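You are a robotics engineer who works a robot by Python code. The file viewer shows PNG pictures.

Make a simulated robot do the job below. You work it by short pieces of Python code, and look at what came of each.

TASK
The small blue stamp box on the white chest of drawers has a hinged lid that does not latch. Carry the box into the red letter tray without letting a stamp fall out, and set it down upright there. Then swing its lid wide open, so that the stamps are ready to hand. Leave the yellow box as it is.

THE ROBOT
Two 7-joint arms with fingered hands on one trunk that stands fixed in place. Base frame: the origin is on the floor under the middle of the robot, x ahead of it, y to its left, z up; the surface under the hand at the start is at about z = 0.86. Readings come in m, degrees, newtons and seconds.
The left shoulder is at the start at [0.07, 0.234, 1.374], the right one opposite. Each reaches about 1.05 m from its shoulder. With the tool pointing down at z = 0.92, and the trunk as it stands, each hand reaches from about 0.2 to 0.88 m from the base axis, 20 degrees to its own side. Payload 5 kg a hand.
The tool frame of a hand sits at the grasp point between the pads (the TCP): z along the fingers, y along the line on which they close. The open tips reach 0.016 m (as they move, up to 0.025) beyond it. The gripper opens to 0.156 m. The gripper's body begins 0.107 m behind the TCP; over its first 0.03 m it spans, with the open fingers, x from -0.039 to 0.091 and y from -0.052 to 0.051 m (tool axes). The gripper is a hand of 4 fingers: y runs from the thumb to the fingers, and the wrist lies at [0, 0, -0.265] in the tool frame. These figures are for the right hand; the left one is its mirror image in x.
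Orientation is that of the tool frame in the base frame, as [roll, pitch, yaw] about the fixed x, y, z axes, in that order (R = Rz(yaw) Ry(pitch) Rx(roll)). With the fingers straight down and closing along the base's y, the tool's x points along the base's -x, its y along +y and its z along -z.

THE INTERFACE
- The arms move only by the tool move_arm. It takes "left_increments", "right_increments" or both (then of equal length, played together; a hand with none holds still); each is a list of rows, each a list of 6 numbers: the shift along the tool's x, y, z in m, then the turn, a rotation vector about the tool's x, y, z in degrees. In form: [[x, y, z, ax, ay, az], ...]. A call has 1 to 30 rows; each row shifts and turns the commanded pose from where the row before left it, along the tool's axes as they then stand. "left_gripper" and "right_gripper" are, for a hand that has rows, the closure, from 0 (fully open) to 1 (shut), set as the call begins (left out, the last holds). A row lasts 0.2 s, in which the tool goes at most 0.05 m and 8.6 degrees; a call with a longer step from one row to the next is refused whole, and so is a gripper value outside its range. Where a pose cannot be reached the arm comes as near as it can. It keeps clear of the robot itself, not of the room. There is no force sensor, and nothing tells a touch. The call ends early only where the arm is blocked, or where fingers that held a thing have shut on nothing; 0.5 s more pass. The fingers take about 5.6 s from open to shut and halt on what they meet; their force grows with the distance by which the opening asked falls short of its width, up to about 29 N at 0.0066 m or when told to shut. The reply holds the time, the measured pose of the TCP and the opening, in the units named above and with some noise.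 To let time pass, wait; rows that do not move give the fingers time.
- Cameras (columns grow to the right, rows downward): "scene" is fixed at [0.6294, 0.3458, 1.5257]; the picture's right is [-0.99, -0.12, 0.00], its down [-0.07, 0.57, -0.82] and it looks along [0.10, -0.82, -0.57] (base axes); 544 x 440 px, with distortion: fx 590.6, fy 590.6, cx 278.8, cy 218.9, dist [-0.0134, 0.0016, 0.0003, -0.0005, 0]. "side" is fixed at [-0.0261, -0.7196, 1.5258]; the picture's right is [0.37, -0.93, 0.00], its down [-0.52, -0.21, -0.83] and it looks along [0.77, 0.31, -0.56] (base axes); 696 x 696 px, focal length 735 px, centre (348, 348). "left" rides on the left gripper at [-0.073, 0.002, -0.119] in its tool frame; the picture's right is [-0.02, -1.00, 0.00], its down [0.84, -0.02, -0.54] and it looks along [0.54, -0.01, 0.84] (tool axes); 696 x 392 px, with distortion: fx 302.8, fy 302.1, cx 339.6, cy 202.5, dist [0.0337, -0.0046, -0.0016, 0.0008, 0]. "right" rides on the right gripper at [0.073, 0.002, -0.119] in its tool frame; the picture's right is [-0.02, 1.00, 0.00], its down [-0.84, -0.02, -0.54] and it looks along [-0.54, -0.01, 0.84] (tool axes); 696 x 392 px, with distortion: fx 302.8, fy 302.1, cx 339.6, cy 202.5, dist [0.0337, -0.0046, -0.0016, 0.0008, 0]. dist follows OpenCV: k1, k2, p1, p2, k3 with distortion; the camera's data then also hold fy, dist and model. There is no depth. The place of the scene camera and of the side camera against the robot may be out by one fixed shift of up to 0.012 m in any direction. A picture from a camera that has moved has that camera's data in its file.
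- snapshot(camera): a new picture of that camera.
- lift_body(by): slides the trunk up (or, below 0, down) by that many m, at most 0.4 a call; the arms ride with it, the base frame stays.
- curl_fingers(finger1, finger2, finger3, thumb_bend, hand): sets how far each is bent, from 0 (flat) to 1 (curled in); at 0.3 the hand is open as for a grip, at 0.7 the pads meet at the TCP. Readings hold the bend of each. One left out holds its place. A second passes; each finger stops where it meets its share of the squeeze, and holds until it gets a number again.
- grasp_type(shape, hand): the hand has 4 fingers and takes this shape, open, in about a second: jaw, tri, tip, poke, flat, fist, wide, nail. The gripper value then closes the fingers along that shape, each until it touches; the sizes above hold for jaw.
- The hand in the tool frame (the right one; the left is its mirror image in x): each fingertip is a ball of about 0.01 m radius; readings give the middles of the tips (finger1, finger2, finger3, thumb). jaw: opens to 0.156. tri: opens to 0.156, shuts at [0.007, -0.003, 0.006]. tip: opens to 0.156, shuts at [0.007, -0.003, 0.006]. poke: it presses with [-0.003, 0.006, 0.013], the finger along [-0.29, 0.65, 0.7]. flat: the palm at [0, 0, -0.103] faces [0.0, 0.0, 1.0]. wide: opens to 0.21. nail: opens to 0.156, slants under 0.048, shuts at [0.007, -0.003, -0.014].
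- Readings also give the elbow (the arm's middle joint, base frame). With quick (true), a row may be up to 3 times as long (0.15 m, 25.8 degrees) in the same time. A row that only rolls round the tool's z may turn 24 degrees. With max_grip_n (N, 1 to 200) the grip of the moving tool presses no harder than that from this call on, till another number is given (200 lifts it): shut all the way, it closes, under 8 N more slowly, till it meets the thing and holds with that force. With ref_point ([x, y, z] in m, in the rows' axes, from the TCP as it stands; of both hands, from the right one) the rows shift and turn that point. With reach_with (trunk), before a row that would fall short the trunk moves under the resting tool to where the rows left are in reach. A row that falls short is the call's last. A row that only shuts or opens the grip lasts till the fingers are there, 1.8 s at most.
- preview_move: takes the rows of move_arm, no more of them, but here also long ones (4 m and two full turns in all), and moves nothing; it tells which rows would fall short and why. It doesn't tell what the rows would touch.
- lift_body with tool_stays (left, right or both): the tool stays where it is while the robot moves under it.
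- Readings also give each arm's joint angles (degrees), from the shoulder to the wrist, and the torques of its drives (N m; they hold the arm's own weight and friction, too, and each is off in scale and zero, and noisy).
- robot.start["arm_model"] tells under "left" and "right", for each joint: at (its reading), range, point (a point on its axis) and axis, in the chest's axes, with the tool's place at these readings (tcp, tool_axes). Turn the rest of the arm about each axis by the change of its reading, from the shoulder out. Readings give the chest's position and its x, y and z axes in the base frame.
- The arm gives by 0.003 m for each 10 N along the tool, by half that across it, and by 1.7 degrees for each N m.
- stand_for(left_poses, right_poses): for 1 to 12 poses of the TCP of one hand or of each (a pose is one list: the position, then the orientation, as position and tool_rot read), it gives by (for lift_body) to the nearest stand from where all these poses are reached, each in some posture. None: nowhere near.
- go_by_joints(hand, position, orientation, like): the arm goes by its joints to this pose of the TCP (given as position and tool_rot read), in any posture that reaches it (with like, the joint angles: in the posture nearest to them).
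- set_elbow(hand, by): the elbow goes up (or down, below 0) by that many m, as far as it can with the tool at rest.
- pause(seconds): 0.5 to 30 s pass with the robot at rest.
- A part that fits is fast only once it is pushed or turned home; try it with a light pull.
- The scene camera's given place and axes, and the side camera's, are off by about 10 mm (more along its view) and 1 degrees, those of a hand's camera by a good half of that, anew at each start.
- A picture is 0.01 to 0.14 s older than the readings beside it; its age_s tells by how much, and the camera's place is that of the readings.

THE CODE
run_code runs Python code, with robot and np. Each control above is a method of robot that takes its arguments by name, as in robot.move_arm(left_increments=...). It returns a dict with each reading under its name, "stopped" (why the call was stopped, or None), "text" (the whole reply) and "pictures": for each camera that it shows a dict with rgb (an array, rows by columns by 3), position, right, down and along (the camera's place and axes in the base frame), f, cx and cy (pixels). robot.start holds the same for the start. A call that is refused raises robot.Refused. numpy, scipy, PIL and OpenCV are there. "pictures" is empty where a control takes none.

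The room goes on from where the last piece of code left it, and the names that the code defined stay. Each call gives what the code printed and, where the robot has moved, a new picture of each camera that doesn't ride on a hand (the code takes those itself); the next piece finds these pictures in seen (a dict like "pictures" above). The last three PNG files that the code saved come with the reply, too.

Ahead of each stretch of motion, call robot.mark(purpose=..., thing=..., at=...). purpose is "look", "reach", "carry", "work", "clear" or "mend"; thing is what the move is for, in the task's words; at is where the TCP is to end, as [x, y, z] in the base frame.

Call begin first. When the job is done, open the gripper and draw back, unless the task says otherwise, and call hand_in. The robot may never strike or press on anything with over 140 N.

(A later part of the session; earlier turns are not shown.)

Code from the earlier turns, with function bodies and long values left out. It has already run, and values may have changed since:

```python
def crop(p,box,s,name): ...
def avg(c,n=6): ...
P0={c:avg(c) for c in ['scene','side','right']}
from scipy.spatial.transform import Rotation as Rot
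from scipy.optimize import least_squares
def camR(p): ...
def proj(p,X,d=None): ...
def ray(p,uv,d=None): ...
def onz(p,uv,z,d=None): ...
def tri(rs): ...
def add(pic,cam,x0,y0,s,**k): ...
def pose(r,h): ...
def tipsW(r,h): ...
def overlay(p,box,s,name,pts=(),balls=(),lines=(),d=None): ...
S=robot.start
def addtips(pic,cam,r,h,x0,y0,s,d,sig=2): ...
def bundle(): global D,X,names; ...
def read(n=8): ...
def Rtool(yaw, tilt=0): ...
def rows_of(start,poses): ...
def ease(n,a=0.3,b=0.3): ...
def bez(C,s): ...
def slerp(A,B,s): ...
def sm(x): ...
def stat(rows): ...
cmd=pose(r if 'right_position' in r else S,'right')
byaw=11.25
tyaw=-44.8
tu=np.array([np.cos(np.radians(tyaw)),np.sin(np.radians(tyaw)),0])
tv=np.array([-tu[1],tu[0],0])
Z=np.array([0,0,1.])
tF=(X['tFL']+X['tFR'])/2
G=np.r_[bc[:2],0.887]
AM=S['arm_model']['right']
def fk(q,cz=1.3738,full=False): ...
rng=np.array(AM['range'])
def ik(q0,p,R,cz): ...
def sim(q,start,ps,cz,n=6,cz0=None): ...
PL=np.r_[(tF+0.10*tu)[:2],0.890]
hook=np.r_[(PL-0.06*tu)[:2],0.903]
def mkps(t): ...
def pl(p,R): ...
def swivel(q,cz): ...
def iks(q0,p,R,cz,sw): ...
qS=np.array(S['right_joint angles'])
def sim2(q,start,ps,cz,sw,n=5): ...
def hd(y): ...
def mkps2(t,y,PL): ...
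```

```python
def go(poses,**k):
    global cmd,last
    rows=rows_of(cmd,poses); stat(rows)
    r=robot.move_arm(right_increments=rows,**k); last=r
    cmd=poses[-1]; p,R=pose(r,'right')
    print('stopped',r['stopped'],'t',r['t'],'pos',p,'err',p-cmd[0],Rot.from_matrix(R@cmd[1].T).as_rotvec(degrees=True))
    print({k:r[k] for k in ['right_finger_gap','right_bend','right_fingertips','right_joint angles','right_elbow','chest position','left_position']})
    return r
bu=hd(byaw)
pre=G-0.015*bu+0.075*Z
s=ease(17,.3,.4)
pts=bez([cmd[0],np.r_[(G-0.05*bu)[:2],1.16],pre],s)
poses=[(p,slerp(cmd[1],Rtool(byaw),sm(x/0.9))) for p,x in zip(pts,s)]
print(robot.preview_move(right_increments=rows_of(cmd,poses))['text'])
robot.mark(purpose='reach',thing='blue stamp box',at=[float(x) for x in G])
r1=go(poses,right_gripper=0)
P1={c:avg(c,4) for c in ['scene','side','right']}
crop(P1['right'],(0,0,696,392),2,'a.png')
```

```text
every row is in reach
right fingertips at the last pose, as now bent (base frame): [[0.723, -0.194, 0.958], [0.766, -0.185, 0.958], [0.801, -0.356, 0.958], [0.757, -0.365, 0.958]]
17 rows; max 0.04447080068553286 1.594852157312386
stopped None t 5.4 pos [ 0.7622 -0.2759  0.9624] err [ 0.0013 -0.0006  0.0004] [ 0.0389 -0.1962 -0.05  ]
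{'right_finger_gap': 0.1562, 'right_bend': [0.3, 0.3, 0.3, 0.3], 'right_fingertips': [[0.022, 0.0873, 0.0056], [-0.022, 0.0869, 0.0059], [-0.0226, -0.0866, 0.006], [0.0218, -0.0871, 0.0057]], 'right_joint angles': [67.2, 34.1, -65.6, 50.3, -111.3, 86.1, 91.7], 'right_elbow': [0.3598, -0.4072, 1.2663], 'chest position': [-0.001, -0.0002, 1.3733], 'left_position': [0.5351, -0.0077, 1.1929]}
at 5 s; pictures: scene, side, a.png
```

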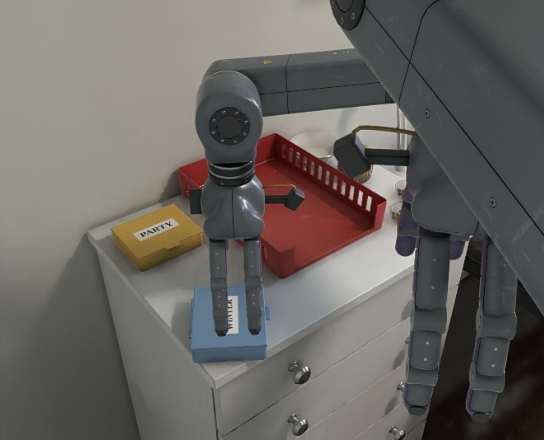

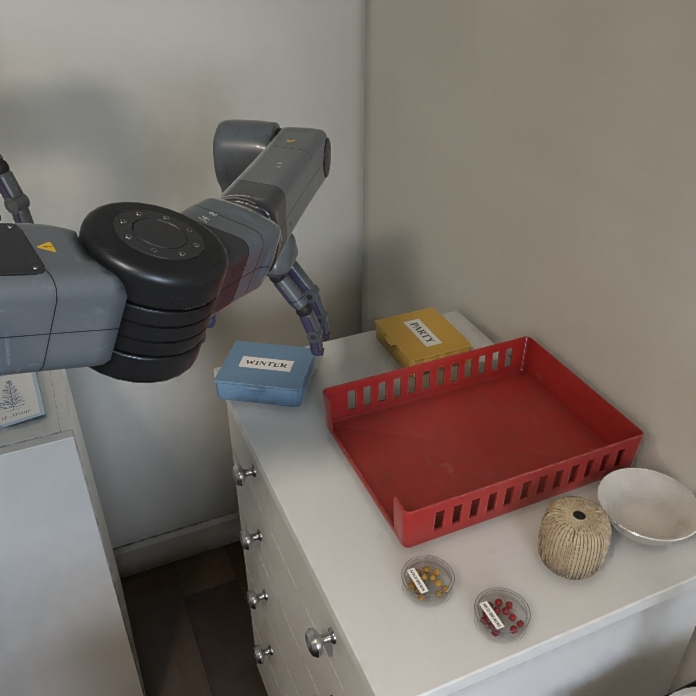

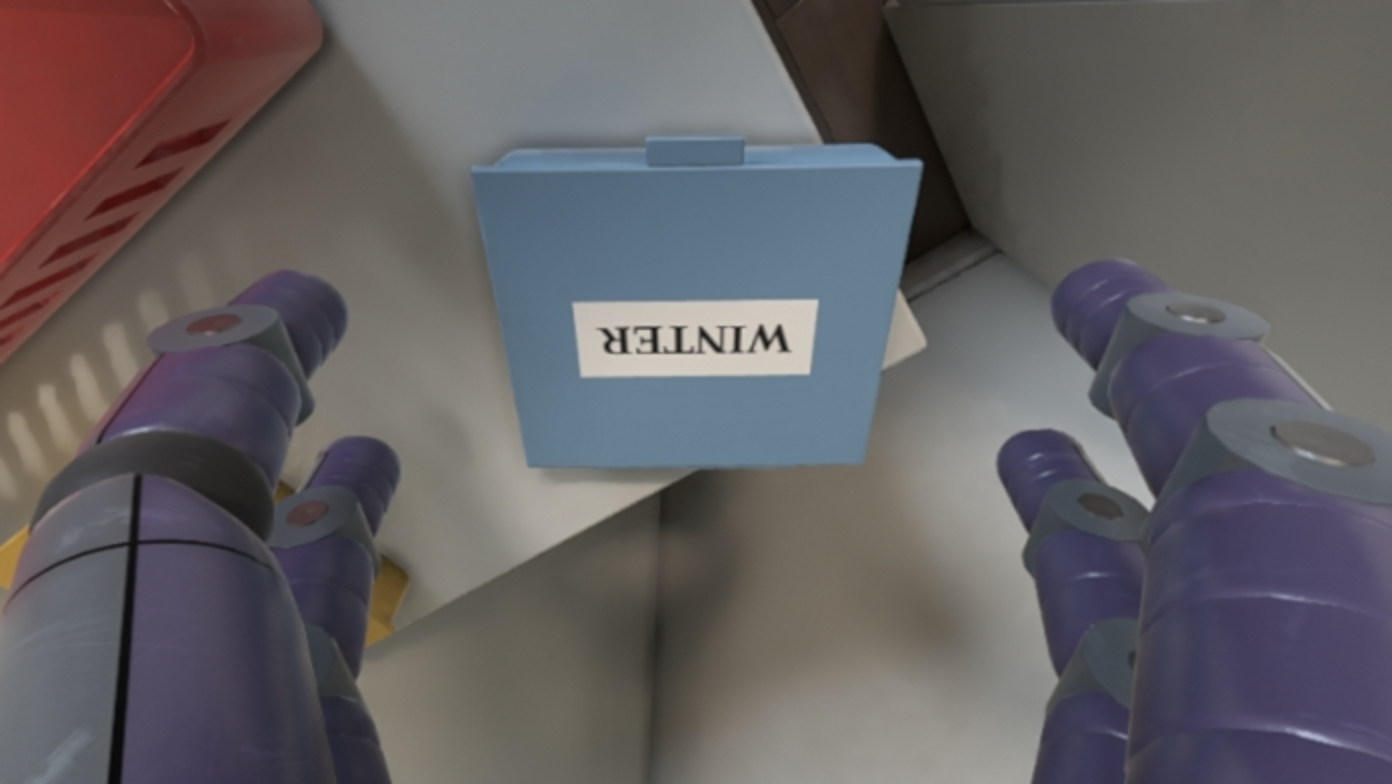

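```python
add(P1['right'],'right',0,0,2,bFR=(472,171),bFL=(922,163),bBL=(864,463),bBR=(527,467),lFR=(572,303),lFL=(818,299.5),lBL=(811,374),lBR=(580.5,377.5),tabR=(646,140),tabL=(744,139),cFL=(927,346))
addtips(P1['scene'],'scene',r1,'right',0,0,1,{0:(253.7,329),1:(222,330)},1.5)
addtips(P1['side'],'side',r1,'right',0,0,1,{3:(317.5,349.5)},1.5)
bundle()
bc=np.mean([X[n] for n in ['bFL','bFR','bBL','bBR']],0); print(bc)
for a,b in [('bFL','bFR'),('bBL','bBR'),('bFL','bBL'),('bFR','bBR'),('tabL','tabR')]:
    v=X[b]-X[a]; print(a,b,np.linalg.norm(v),np.degrees(np.arctan2(v[1],v[0])))
print('tab',(X['tabL']-bc)@bu,(X['tabR']-bc)@bu)
overlay(P1['right'],(220,50,480,250),5,'a.png',pts=[X[n] for n in X if n[0] in 'bl' or n[:3]=='tab'],d=D['right'])
overlay(P1['scene'],(175,270,295,380),8,'b.png',balls=[(x,0.009) for x in tipsW(r1,'right')],d=D['scene'])
overlay(P1['side'],(190,290,350,420),8,'c.png',balls=[(x,0.009) for x in tipsW(r1,'right')],d=D['side'],pts=[X['bFL']*.8+X['bFR']*.2-0.0355*Z,X['bFL']*.2+X['bFR']*.8-0.0355*Z])
```

```text
cost 22.79757275615954 229 dz 0.000155179670975285
scene [ 0.0069 -0.0031 -0.0141] [-1.1418 -0.2026 -0.0504]
side [ 0.0001 -0.0024 -0.008 ] [0.6296 0.2777 0.1812]
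right [-0.0042 -0.0045 -0.0012] [ 0.1358  0.4548 -0.5283]
left [ 0.  0. -0.] [-0.  0. -0.]
bBL [ 0.8168 -0.1975  0.8959] [0.0009 0.0007 0.0021]
bBR [ 0.8422 -0.3249  0.8957] [0.001  0.0007 0.0021]
bFL [ 0.7102 -0.2191  0.8957] [0.0006 0.0006 0.0021]
bFR [ 0.7355 -0.3454  0.8958] [0.0007 0.0006 0.0021]
cBL [ 1.0951 -0.4902  0.8601] [0.0019 0.0014 0.0023]
cFL [ 0.7797 -0.1747  0.8601] [0.0008 0.0008 0.0023]
lBL [ 0.7823 -0.2293  0.8961] [0.0008 0.0006 0.0021]
lBR [ 0.7981 -0.3084  0.896 ] [0.0009 0.0006 0.0022]
lFL [ 0.755  -0.2355  0.896 ] [0.0007 0.0006 0.0021]
lFR [ 0.7705 -0.3137  0.8959] [0.0008 0.0006 0.0021]
pBL [ 0.9848 -0.4483  0.8969] [0.0015 0.001  0.0023]
pBR [ 0.9285 -0.5048  0.8968] [0.0015 0.001  0.0023]
pFL [ 0.9661 -0.4294  0.8967] [0.0015 0.001  0.0023]
pFR [ 0.9092 -0.4853  0.8966] [0.0014 0.0009 0.0023]
tBL [ 0.9499 -0.6308  0.9257] [0.0023 0.0015 0.0024]
tBR [ 0.7745 -0.8083  0.9256] [0.0022 0.0015 0.0024]
tFL [ 0.7106 -0.3938  0.9254] [0.0015 0.0012 0.0023]
tFR [ 0.5347 -0.5697  0.9255] [0.0013 0.0011 0.0023]
tabL [ 0.7129 -0.2704  0.8946] [0.0008 0.0007 0.0025]
tabR [ 0.718  -0.2974  0.8953] [0.0008 0.0007 0.0025]
tw [ 0.5941 -0.7494  0.932 ] [0.0028 0.0014 0.0038]
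yBL [ 1.0309 -0.4601  0.8966] [0.0016 0.0011 0.0023]
yBR [ 0.9388 -0.5505  0.8966] [0.0016 0.001  0.0023]
yFL [ 0.9522 -0.3833  0.8968] [0.0014 0.001  0.0023]
yFR [ 0.8609 -0.4718  0.8966] [0.0014 0.001  0.0023]
[ 0.7762 -0.2717  0.8958]
bFL bFR 0.12880490835952635 -78.6544282391122
bBL bBR 0.12988179983489087 -78.72994173336009
bFL bBL 0.1088054028806862 11.465064417120495
bFR bBR 0.10863707373421598 10.897402259603824
tabL tabR 0.02743957208962649 -79.23240061150207
tab -0.061790162344552264 -0.06202112529770096
at 5 s; pictures: a.png, b.png, c.png
```

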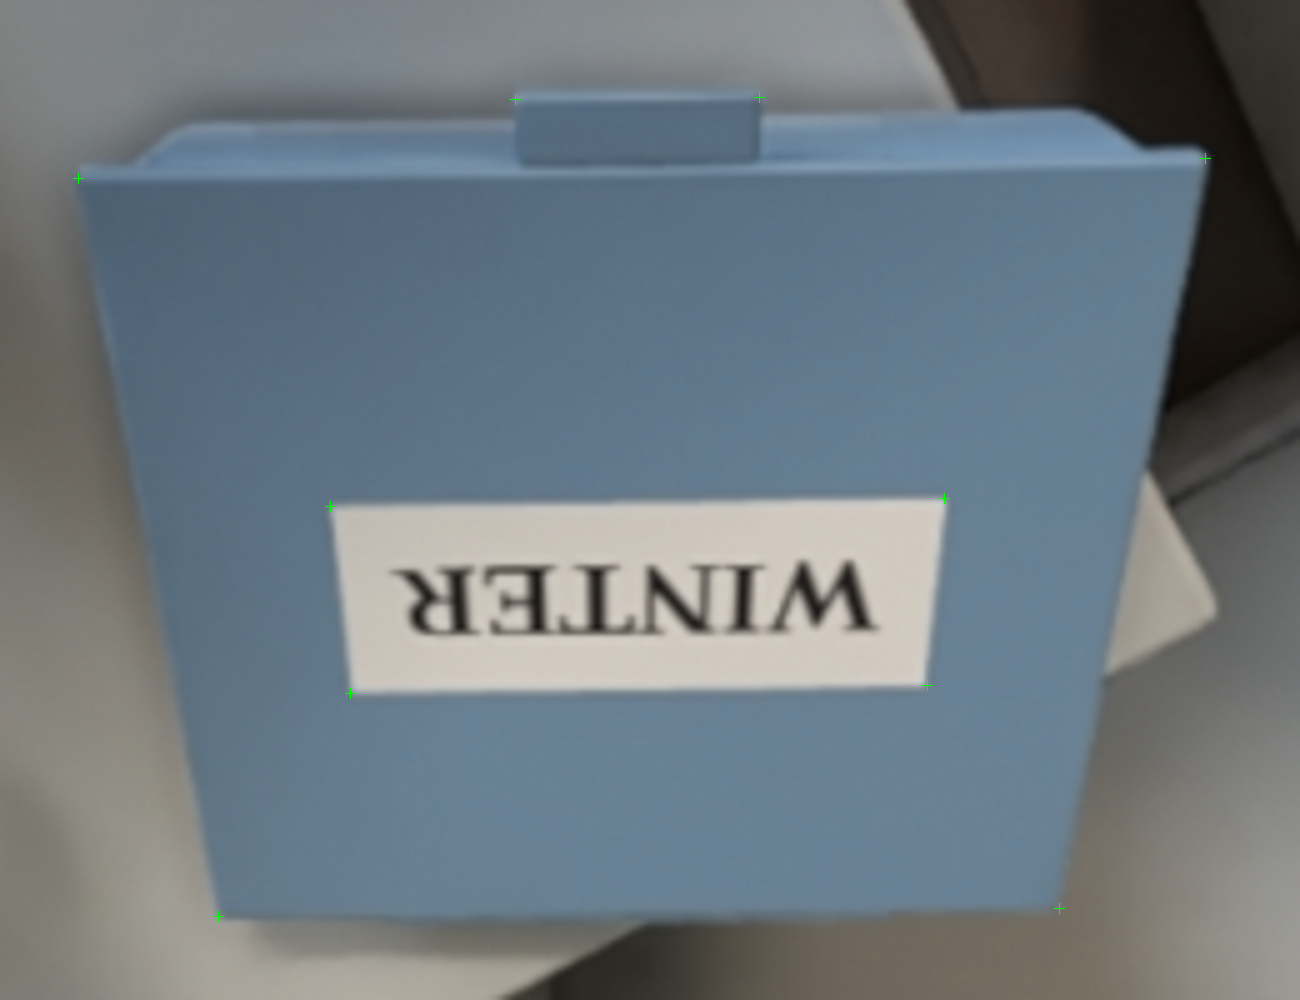

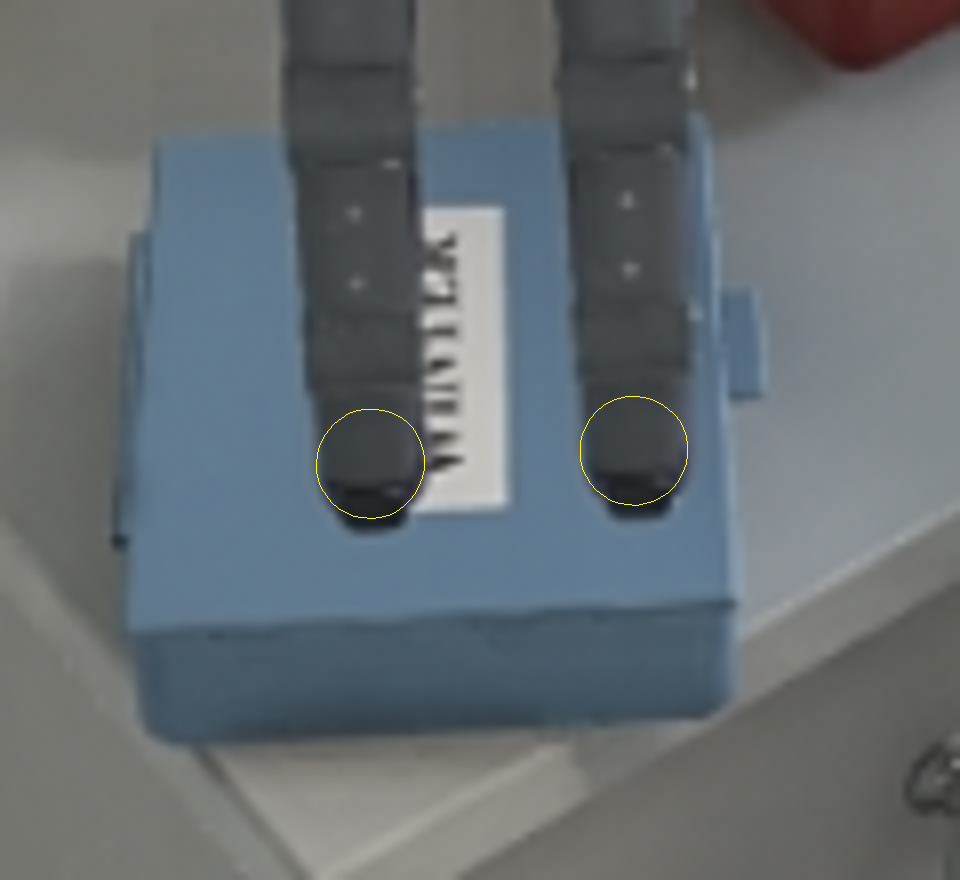

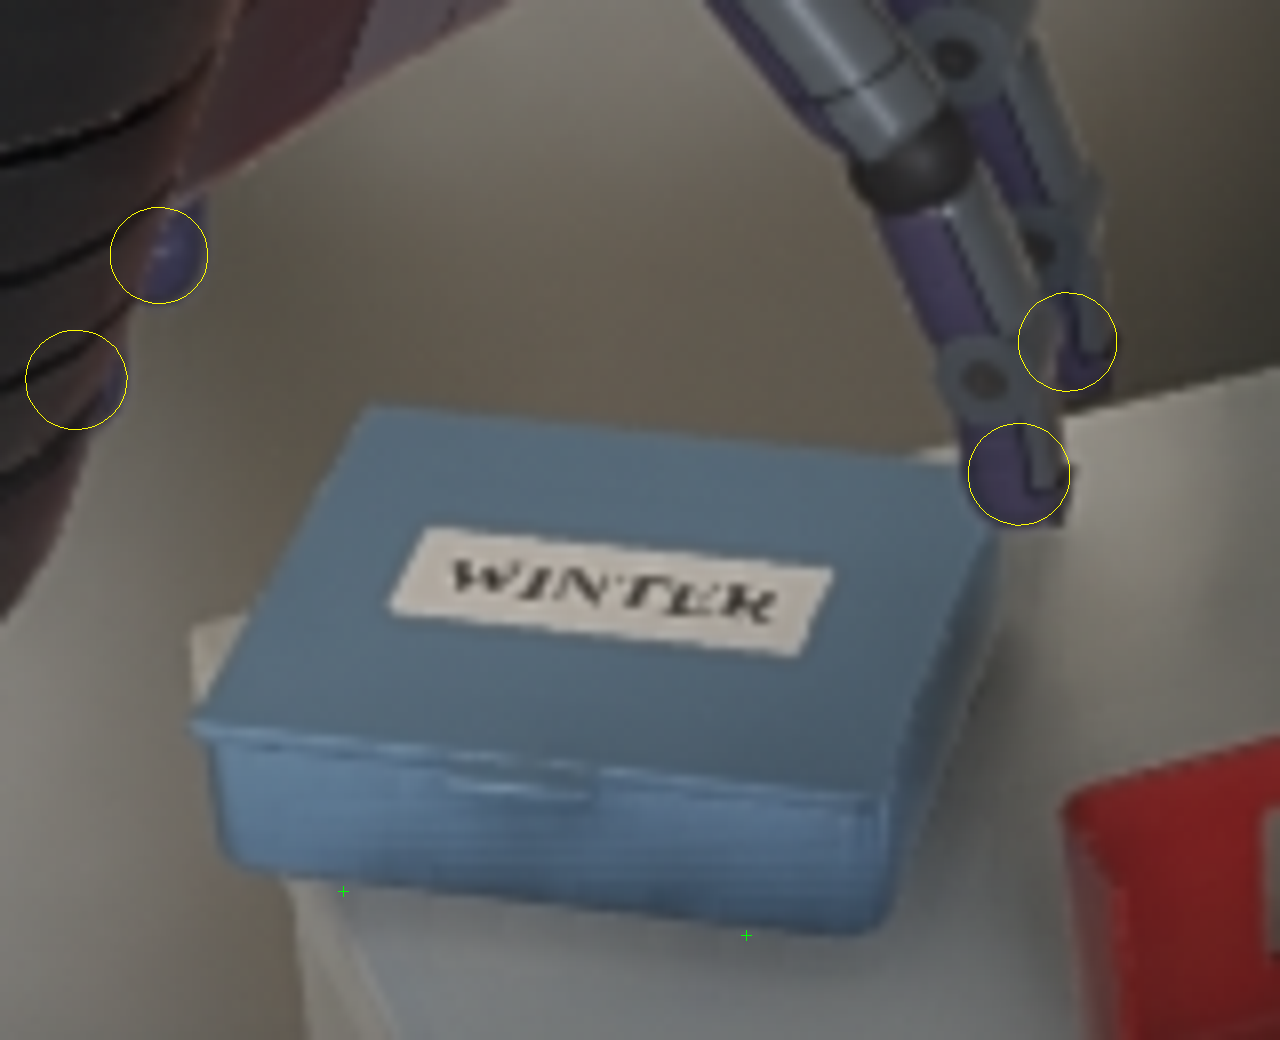

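```python
cmd=(cmd[0]+np.array([0.001,-0.0002,0.0003]),Rot.from_rotvec([0,-0.1,0],degrees=True).as_matrix()@cmd[1])
G=np.r_[bc[:2],0.888]
s=ease(7,.35,.55)
pts=bez([cmd[0],G+0.04*Z,G],s)
robot.mark(purpose='reach',thing='blue stamp box',at=[float(x) for x in G])
go([(p,Rtool(byaw)) for p in pts])
r2=go([cmd],right_gripper=1,max_grip_n=12)
print(r2['text'])
P2={c:avg(c,3) for c in ['scene','side','right']}
crop(P2['right'],(0,0,696,392),2,'a.png');crop(P2['side'],(190,290,350,420),6,'b.png');crop(P2['scene'],(175,260,295,380),6,'c.png')
```

```text
7 rows; max 0.017962243864052988 0.10000000000000003
stopped None t 7.2 pos [ 0.7753 -0.2696  0.8902] err [-0.0009  0.0021  0.0022] [ 0.0388 -0.1962 -0.15  ]
{'right_finger_gap': 0.1562, 'right_bend': [0.3, 0.3, 0.3, 0.3], 'right_fingertips': [[0.022, 0.0873, 0.0056], [-0.022, 0.0869, 0.0059], [-0.0226, -0.0866, 0.006], [0.0218, -0.0871, 0.0057]], 'right_joint angles': [64.8, 27.0, -66.4, 37.6, -112.5, 79.0, 87.0], 'right_elbow': [0.3741, -0.3635, 1.2459], 'chest position': [-0.001, -0.0003, 1.3733], 'left_position': [0.5351, -0.0078, 1.1929]}
1 rows; max 0.0 0.0
stopped None t 9.1 pos [ 0.7754 -0.2693  0.8897] err [-0.0008  0.0024  0.0017] [ 0.0388 -0.1962 -0.15  ]
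{'right_finger_gap': 0.1279, 'right_bend': [0.38, 0.38, 0.38, 0.37], 'right_fingertips': [[0.0217, 0.0715, 0.0072], [-0.0218, 0.0705, 0.0068], [-0.0218, -0.0716, 0.0067], [0.0222, -0.0735, 0.0069]], 'right_joint angles': [64.8, 26.9, -66.4, 37.5, -112.5, 79.0, 86.9], 'right_elbow': [0.3703, -0.3644, 1.2458], 'chest position': [-0.0009, -0.0001, 1.3733], 'left_position': [0.5353, -0.0076, 1.1929]}
t: 9.1
left_position: [0.5353, -0.0076, 1.1929]
left_tool_rot: [-180.0, 0.0, 180.0]
left_finger_gap: 0.156
left_shape: jaw
left_bend: [0.3, 0.3, 0.3, 0.3]
left_fingertips: [[-0.0219, 0.0881, 0.0062], [0.0231, 0.088, 0.0062], [0.0221, -0.0882, 0.0062], [-0.0223, -0.0878, 0.0058]]
left_joint angles: [86.1, 29.4, -74.7, 95.0, -92.3, 103.7, -25.2]
left_joint torques: [34.18, 0.48, 16.7, 0.04, 0.72, -0.11, 0.12]
left_elbow: [0.3909, 0.3793, 1.3568]
right_position: [0.7754, -0.2693, 0.8897]
right_tool_rot: [180.0, 0.2, -168.9]
right_finger_gap: 0.1279
right_shape: jaw
right_bend: [0.38, 0.38, 0.38, 0.37]
right_fingertips: [[0.0217, 0.0715, 0.0072], [-0.0218, 0.0705, 0.0068], [-0.0218, -0.0716, 0.0067], [0.0222, -0.0735, 0.0069]]
right_joint angles: [64.8, 26.9, -66.4, 37.5, -112.5, 79.0, 86.9]
right_joint torques: [30.67, 2.63, 9.71, 4.61, 1.09, 0.11, -0.13]
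right_elbow: [0.3703, -0.3644, 1.2458]
right joints allow a turn about the tool's z of: [80.0, -260.0]
trunk travel left (down, up): [-0.76, 0.18]
chest position: [-0.0009, -0.0001, 1.3733]
chest axes: [[1.0, 0.0, -0.0002], [0.0, 1.0, 0.0], [0.0002, 0.0, 1.0]]
at 9 s; pictures: scene, side, a.png, b.png, c.png
```

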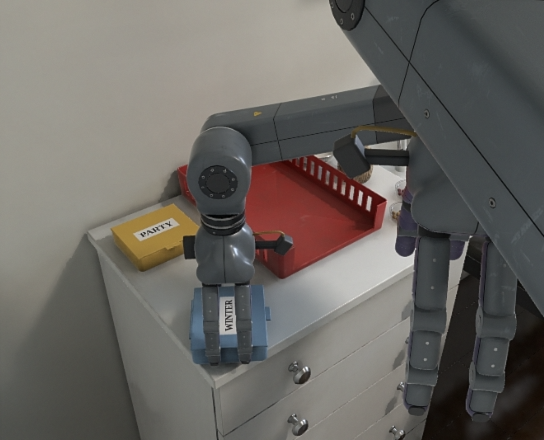

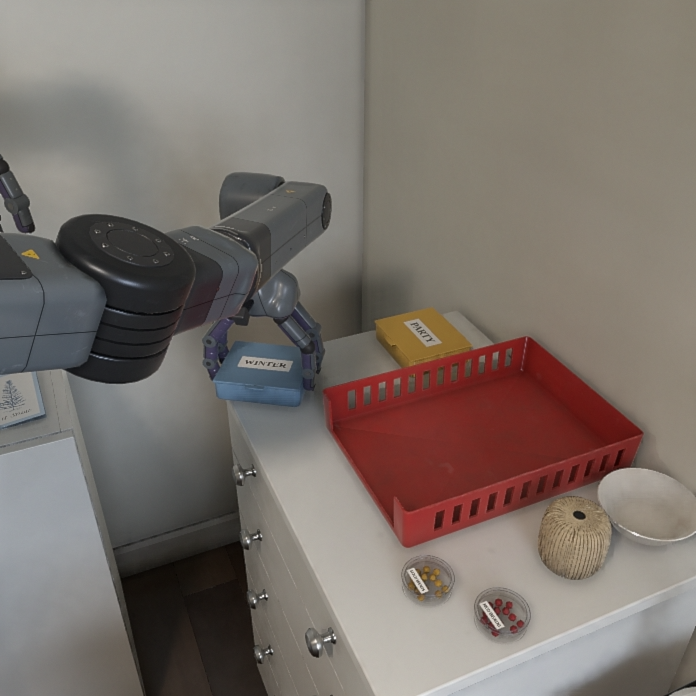

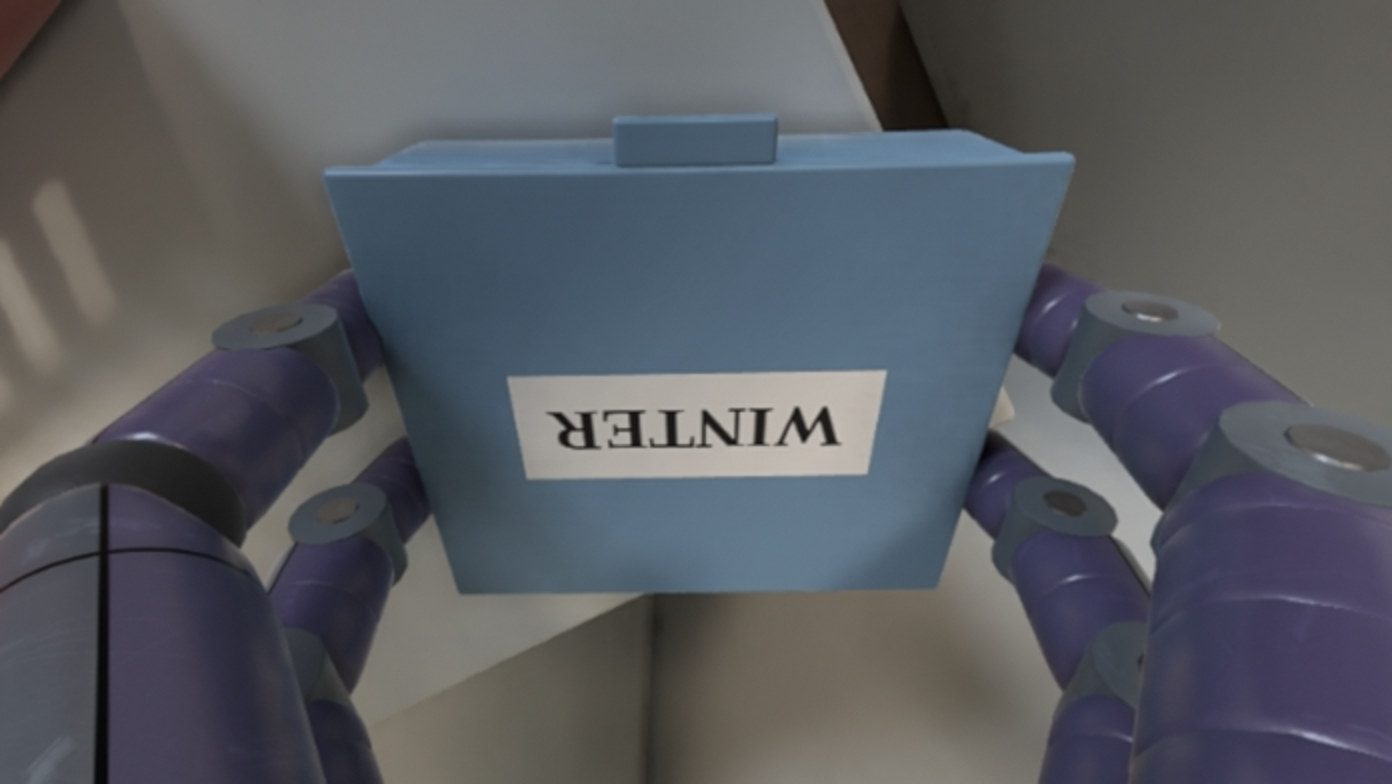

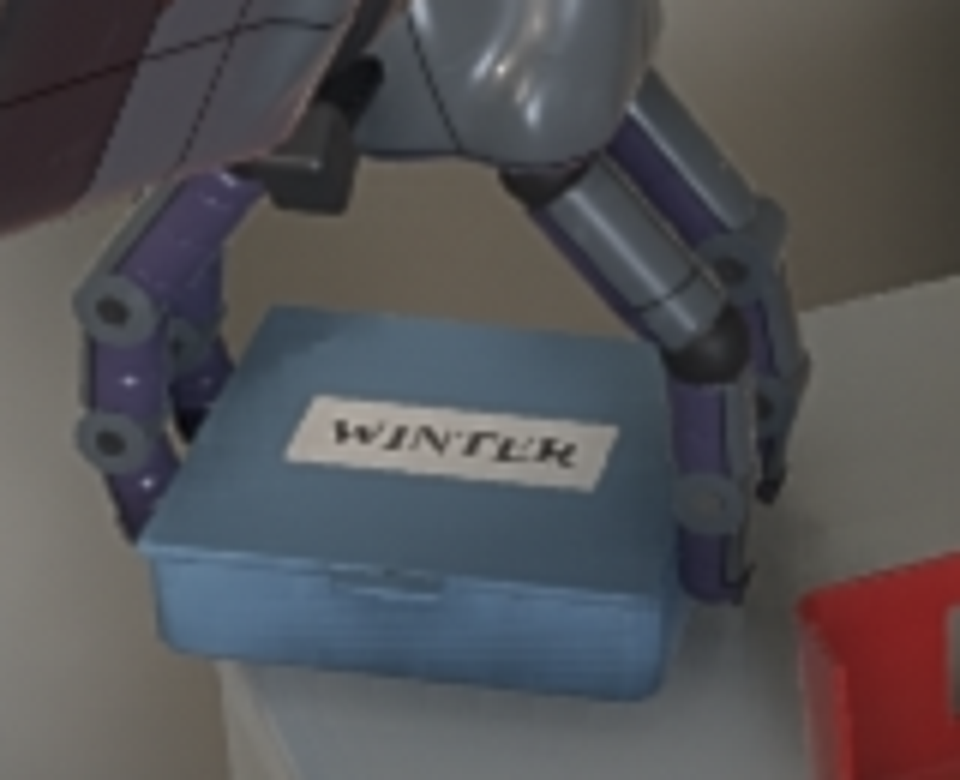

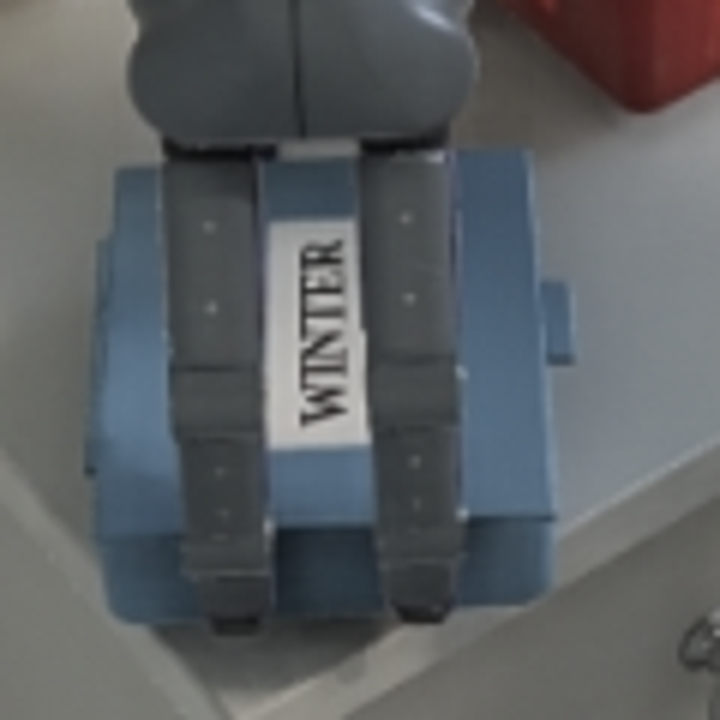

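```python
def uv(x0,y0,s,X_,Y_): return np.array([x0+X_/s-.5,y0+Y_/s-.5])
print('scuff',tri([ray(P0['scene'],uv(80,120,4,897,388),D['scene']),ray(P0['side'],uv(280,290,4,672,703),D['side']),ray(P0['right'],uv(190,110,5,765,530),D['right'])]))
t,v=ray(P0['scene'],uv(80,120,4,640,207),D['scene']); k=((X['tBR']-0.003*tu-t)@tu)/(v@tu); print('back seam',t+k*v)
tF=(X['tFL']+X['tFR'])/2
pyaw=-38; pu=hd(pyaw)
PL=np.r_[(tF+0.10*tu-0.004*tv)[:2],0.892]
off=np.array(r2['right_position'])-cmd[0]
end=PL+0.014*Z
s=ease(26,.25,.35)
pts=bez([G,G+.11*Z,G+.14*Z,PL+.14*Z,PL+.11*Z,end],s)
poses=[(p,slerp(Rtool(byaw),Rtool(pyaw),sm((x-0.1)/0.72))) for p,x in zip(pts,s)]
loc=np.array([[a,b,0.03] for a in np.linspace(-.058,.062,7) for b in np.linspace(-.065,.065,7)]+[[a,b,.018] for a in(-.03,.03) for b in(-.09,.09)])
wall=np.array([X['tFL']+k*tu-h*Z for k in np.linspace(0,.34,69) for h in np.linspace(0,.06,7)]+[X['tFR']+k*tu-h*Z for k in np.linspace(0,.34,69) for h in np.linspace(0,.06,7)]+[X['tFL']-.025*tv,X['tFR']+.025*tv])
print([round(float(np.min(np.linalg.norm((loc@R.T+p)[:,None]-wall[None],axis=2))),3) for p,R in poses])
print(pts[:,2]); stat(rows_of(cmd,poses))
print(robot.preview_move(right_increments=rows_of(cmd,poses))['text'])
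```

```text
scuff [ 0.6891 -0.5802  0.8664]
back seam [ 0.8432 -0.7349  0.8642]
[0.05, 0.049, 0.049, 0.049, 0.046, 0.04, 0.035, 0.037, 0.044, 0.05, 0.054, 0.056, 0.057, 0.056, 0.054, 0.05, 0.044, 0.042, 0.038, 0.034, 0.029, 0.028, 0.028, 0.028, 0.028, 0.028]
[0.8891 0.8941 0.904  0.919  0.9381 0.9589 0.9772 0.9904 0.9995 1.0055 1.0094 1.0116 1.0124 1.0117 1.0095 1.0054 0.9987 0.9883 0.9734 0.9558 0.9393 0.9258
 0.9159 0.9097 0.9067 0.906 ]
26 rows; max 0.023131137795333684 5.3653548396189095
every row is in reach
right fingertips at the last pose, as now bent (base frame): [[0.717, -0.485, 0.9], [0.752, -0.512, 0.9], [0.664, -0.625, 0.9], [0.629, -0.599, 0.9]]
at 9 s; pictures: scene, side
```

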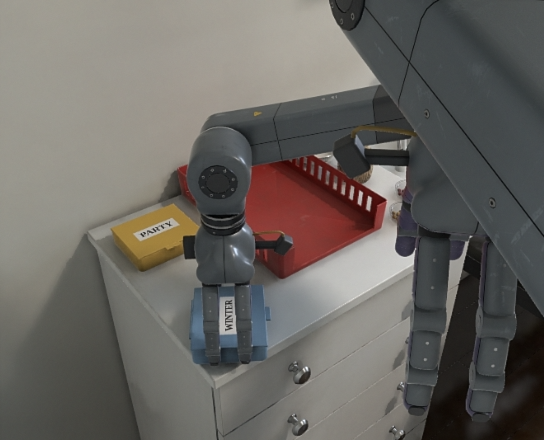

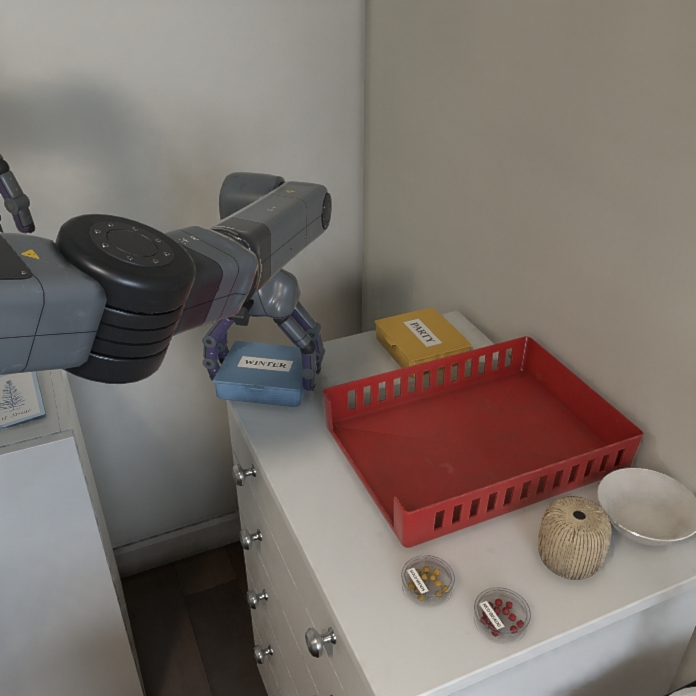

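```python
robot.mark(purpose='carry',thing='blue stamp box',at=[float(x) for x in PL])
r3=go(poses)
print(r3['right_joint torques'],r3['right_tool_rot'])
P3={c:avg(c,3) for c in ['scene','side','right']}
crop(P3['right'],(0,0,696,392),2,'a.png');crop(P3['side'],(310,340,560,560),4,'b.png');crop(P3['scene'],(230,140,400,290),6,'c.png')
```

```text
26 rows; max 0.023131137795333684 5.3653548396189095
stopped None t 14.6 pos [ 0.691  -0.5556  0.9072] err [ 0.0002 -0.0005  0.0012] [ 0.  -0.   0.4]
{'right_finger_gap': 0.127, 'right_bend': [0.38, 0.38, 0.38, 0.38], 'right_fingertips': [[0.0217, 0.0715, 0.0072], [-0.0218, 0.0705, 0.0068], [-0.0218, -0.0716, 0.0067], [0.0222, -0.0735, 0.0069]], 'right_joint angles': [58.5, 52.2, -60.2, 42.1, -105.6, 78.9, 114.1], 'right_elbow': [0.2822, -0.4937, 1.2646], 'chest position': [-0.0008, -0.0005, 1.3733], 'left_position': [0.5353, -0.008, 1.1928]}
[24.22, 11.95, 11.32, 3.84, 1.28, 0.08, 0.06] [180.0, 0.0, 142.4]
at 15 s; pictures: scene, side, a.png, b.png, c.png
```

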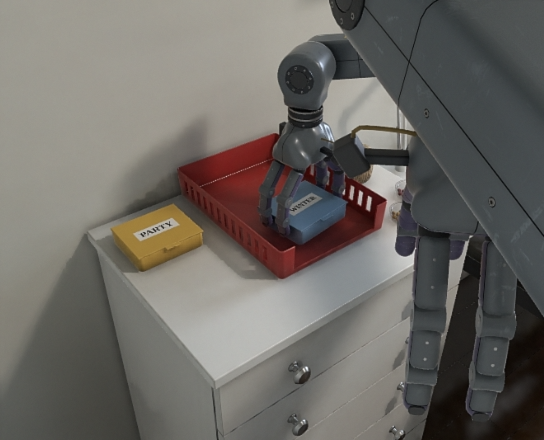

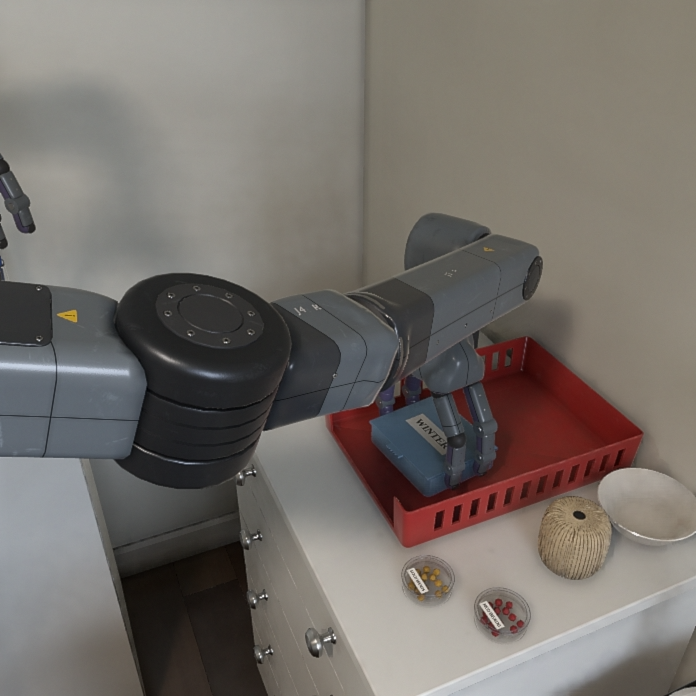

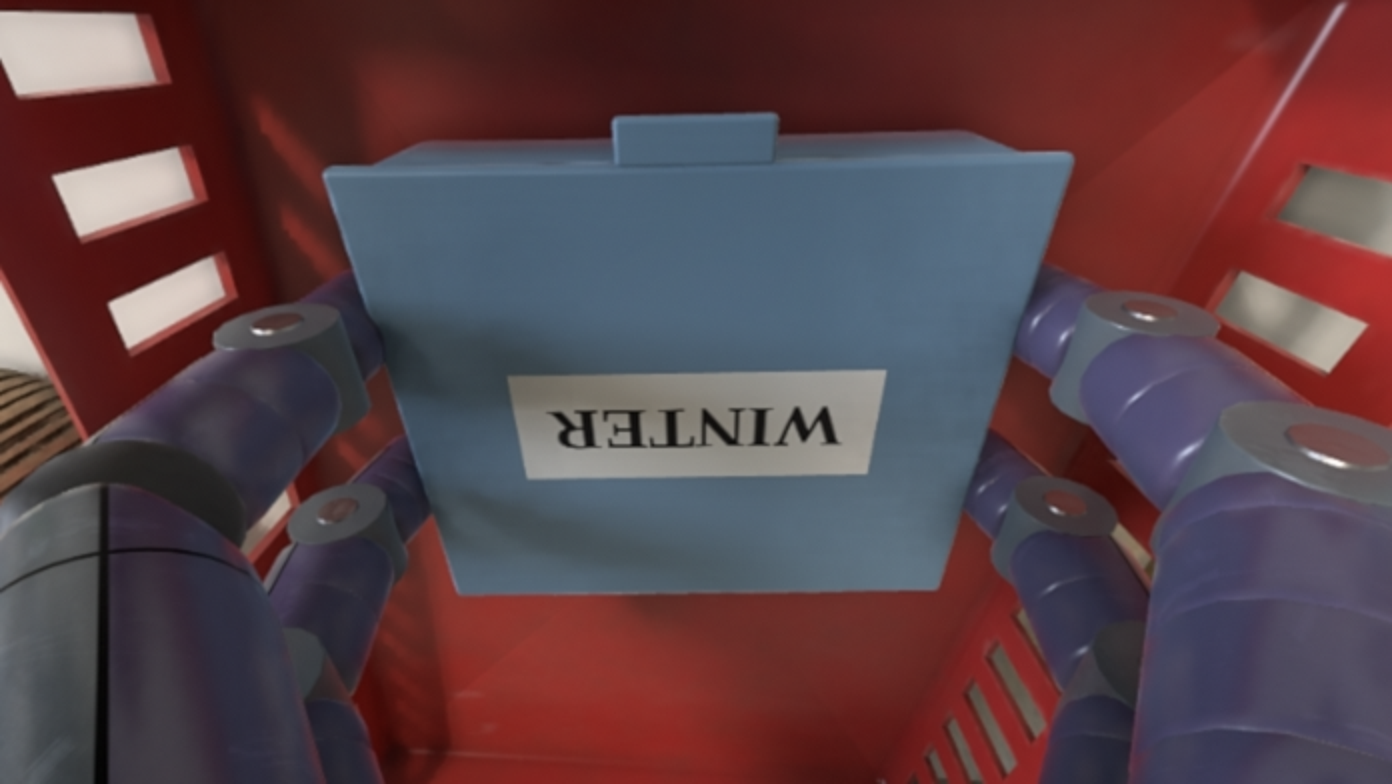

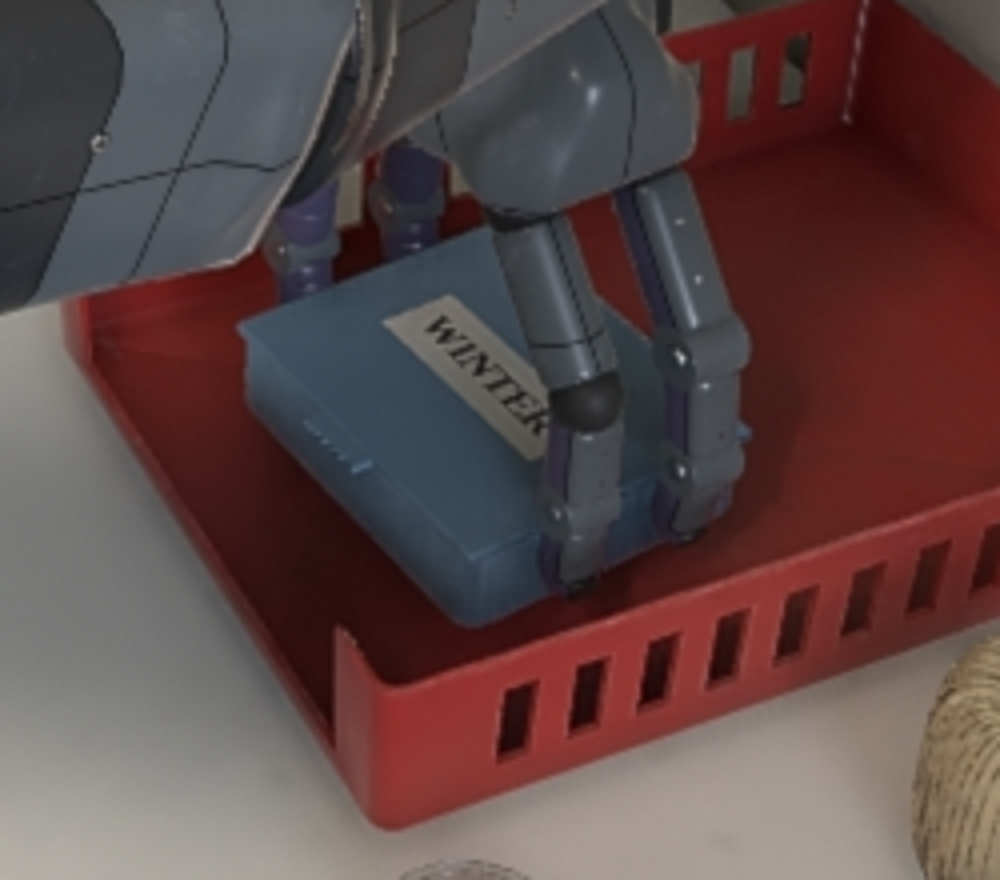

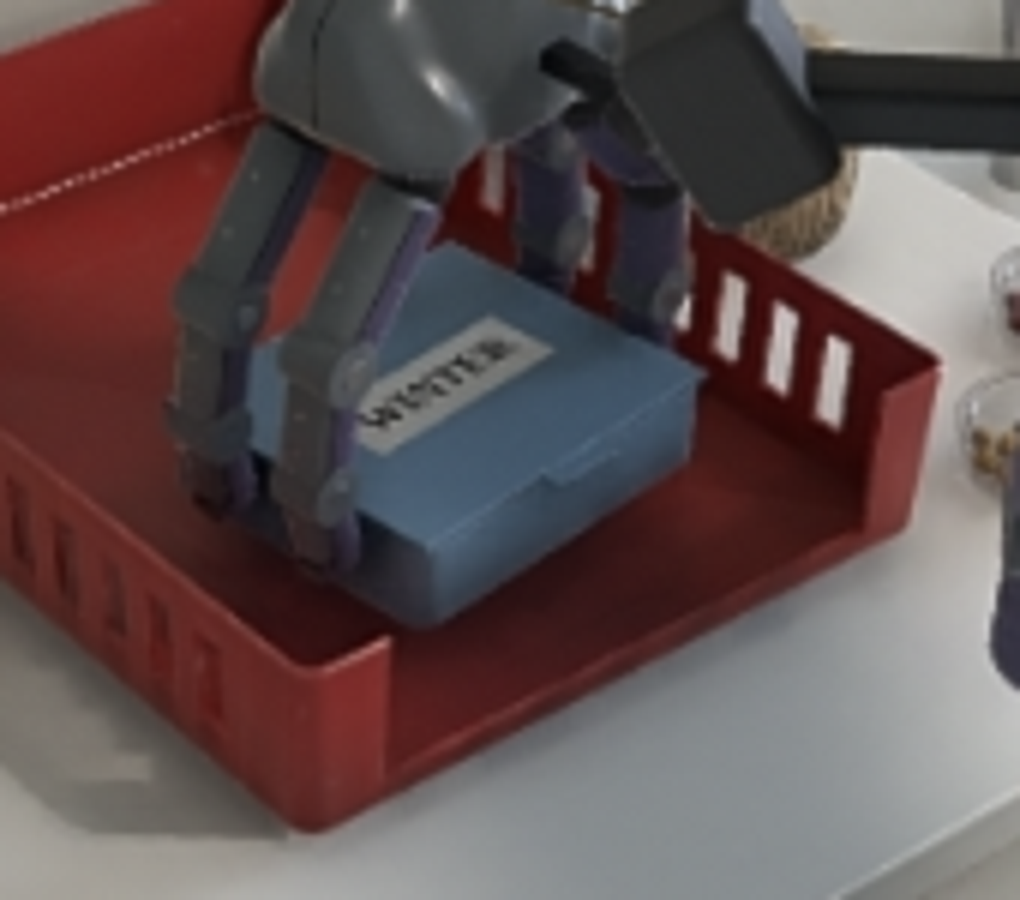

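```python
PL[2]=0.891
robot.mark(purpose='carry',thing='blue stamp box',at=[float(x) for x in PL])
r4=go([(cmd[0]+x*(PL-cmd[0]),Rtool(pyaw)) for x in ease(4,.3,.7)])
print(r4['right_joint torques'],r4['right_tool_rot'])
P4={c:avg(c,3) for c in ['scene','side','right']}
crop(P4['right'],(0,0,696,392),2,'a.png');crop(P4['side'],(310,340,560,560),4,'b.png');crop(P4['scene'],(230,140,400,290),6,'c.png')
```

```text
4 rows; max 0.0064512815558345205 1.2783710629442005e-14
stopped None t 15.6 pos [ 0.691  -0.5557  0.8938] err [ 0.0002 -0.0006  0.0028] [ 0.0787 -0.0616 -0.1   ]
{'right_finger_gap': 0.127, 'right_bend': [0.38, 0.38, 0.38, 0.38], 'right_fingertips': [[0.0217, 0.0715, 0.0072], [-0.0218, 0.0705, 0.0068], [-0.0218, -0.0716, 0.0067], [0.0222, -0.0735, 0.0069]], 'right_joint angles': [57.8, 51.1, -60.2, 40.4, -105.5, 77.6, 113.9], 'right_elbow': [0.2847, -0.4885, 1.2559], 'chest position': [-0.0013, 0.0, 1.3734], 'left_position': [0.5349, -0.0075, 1.1931]}
[23.08, 10.31, 9.21, 2.73, 0.85, 0.39, -0.07] [179.9, 0.0, 141.9]
at 16 s; pictures: scene, side, a.png, b.png, c.png
```

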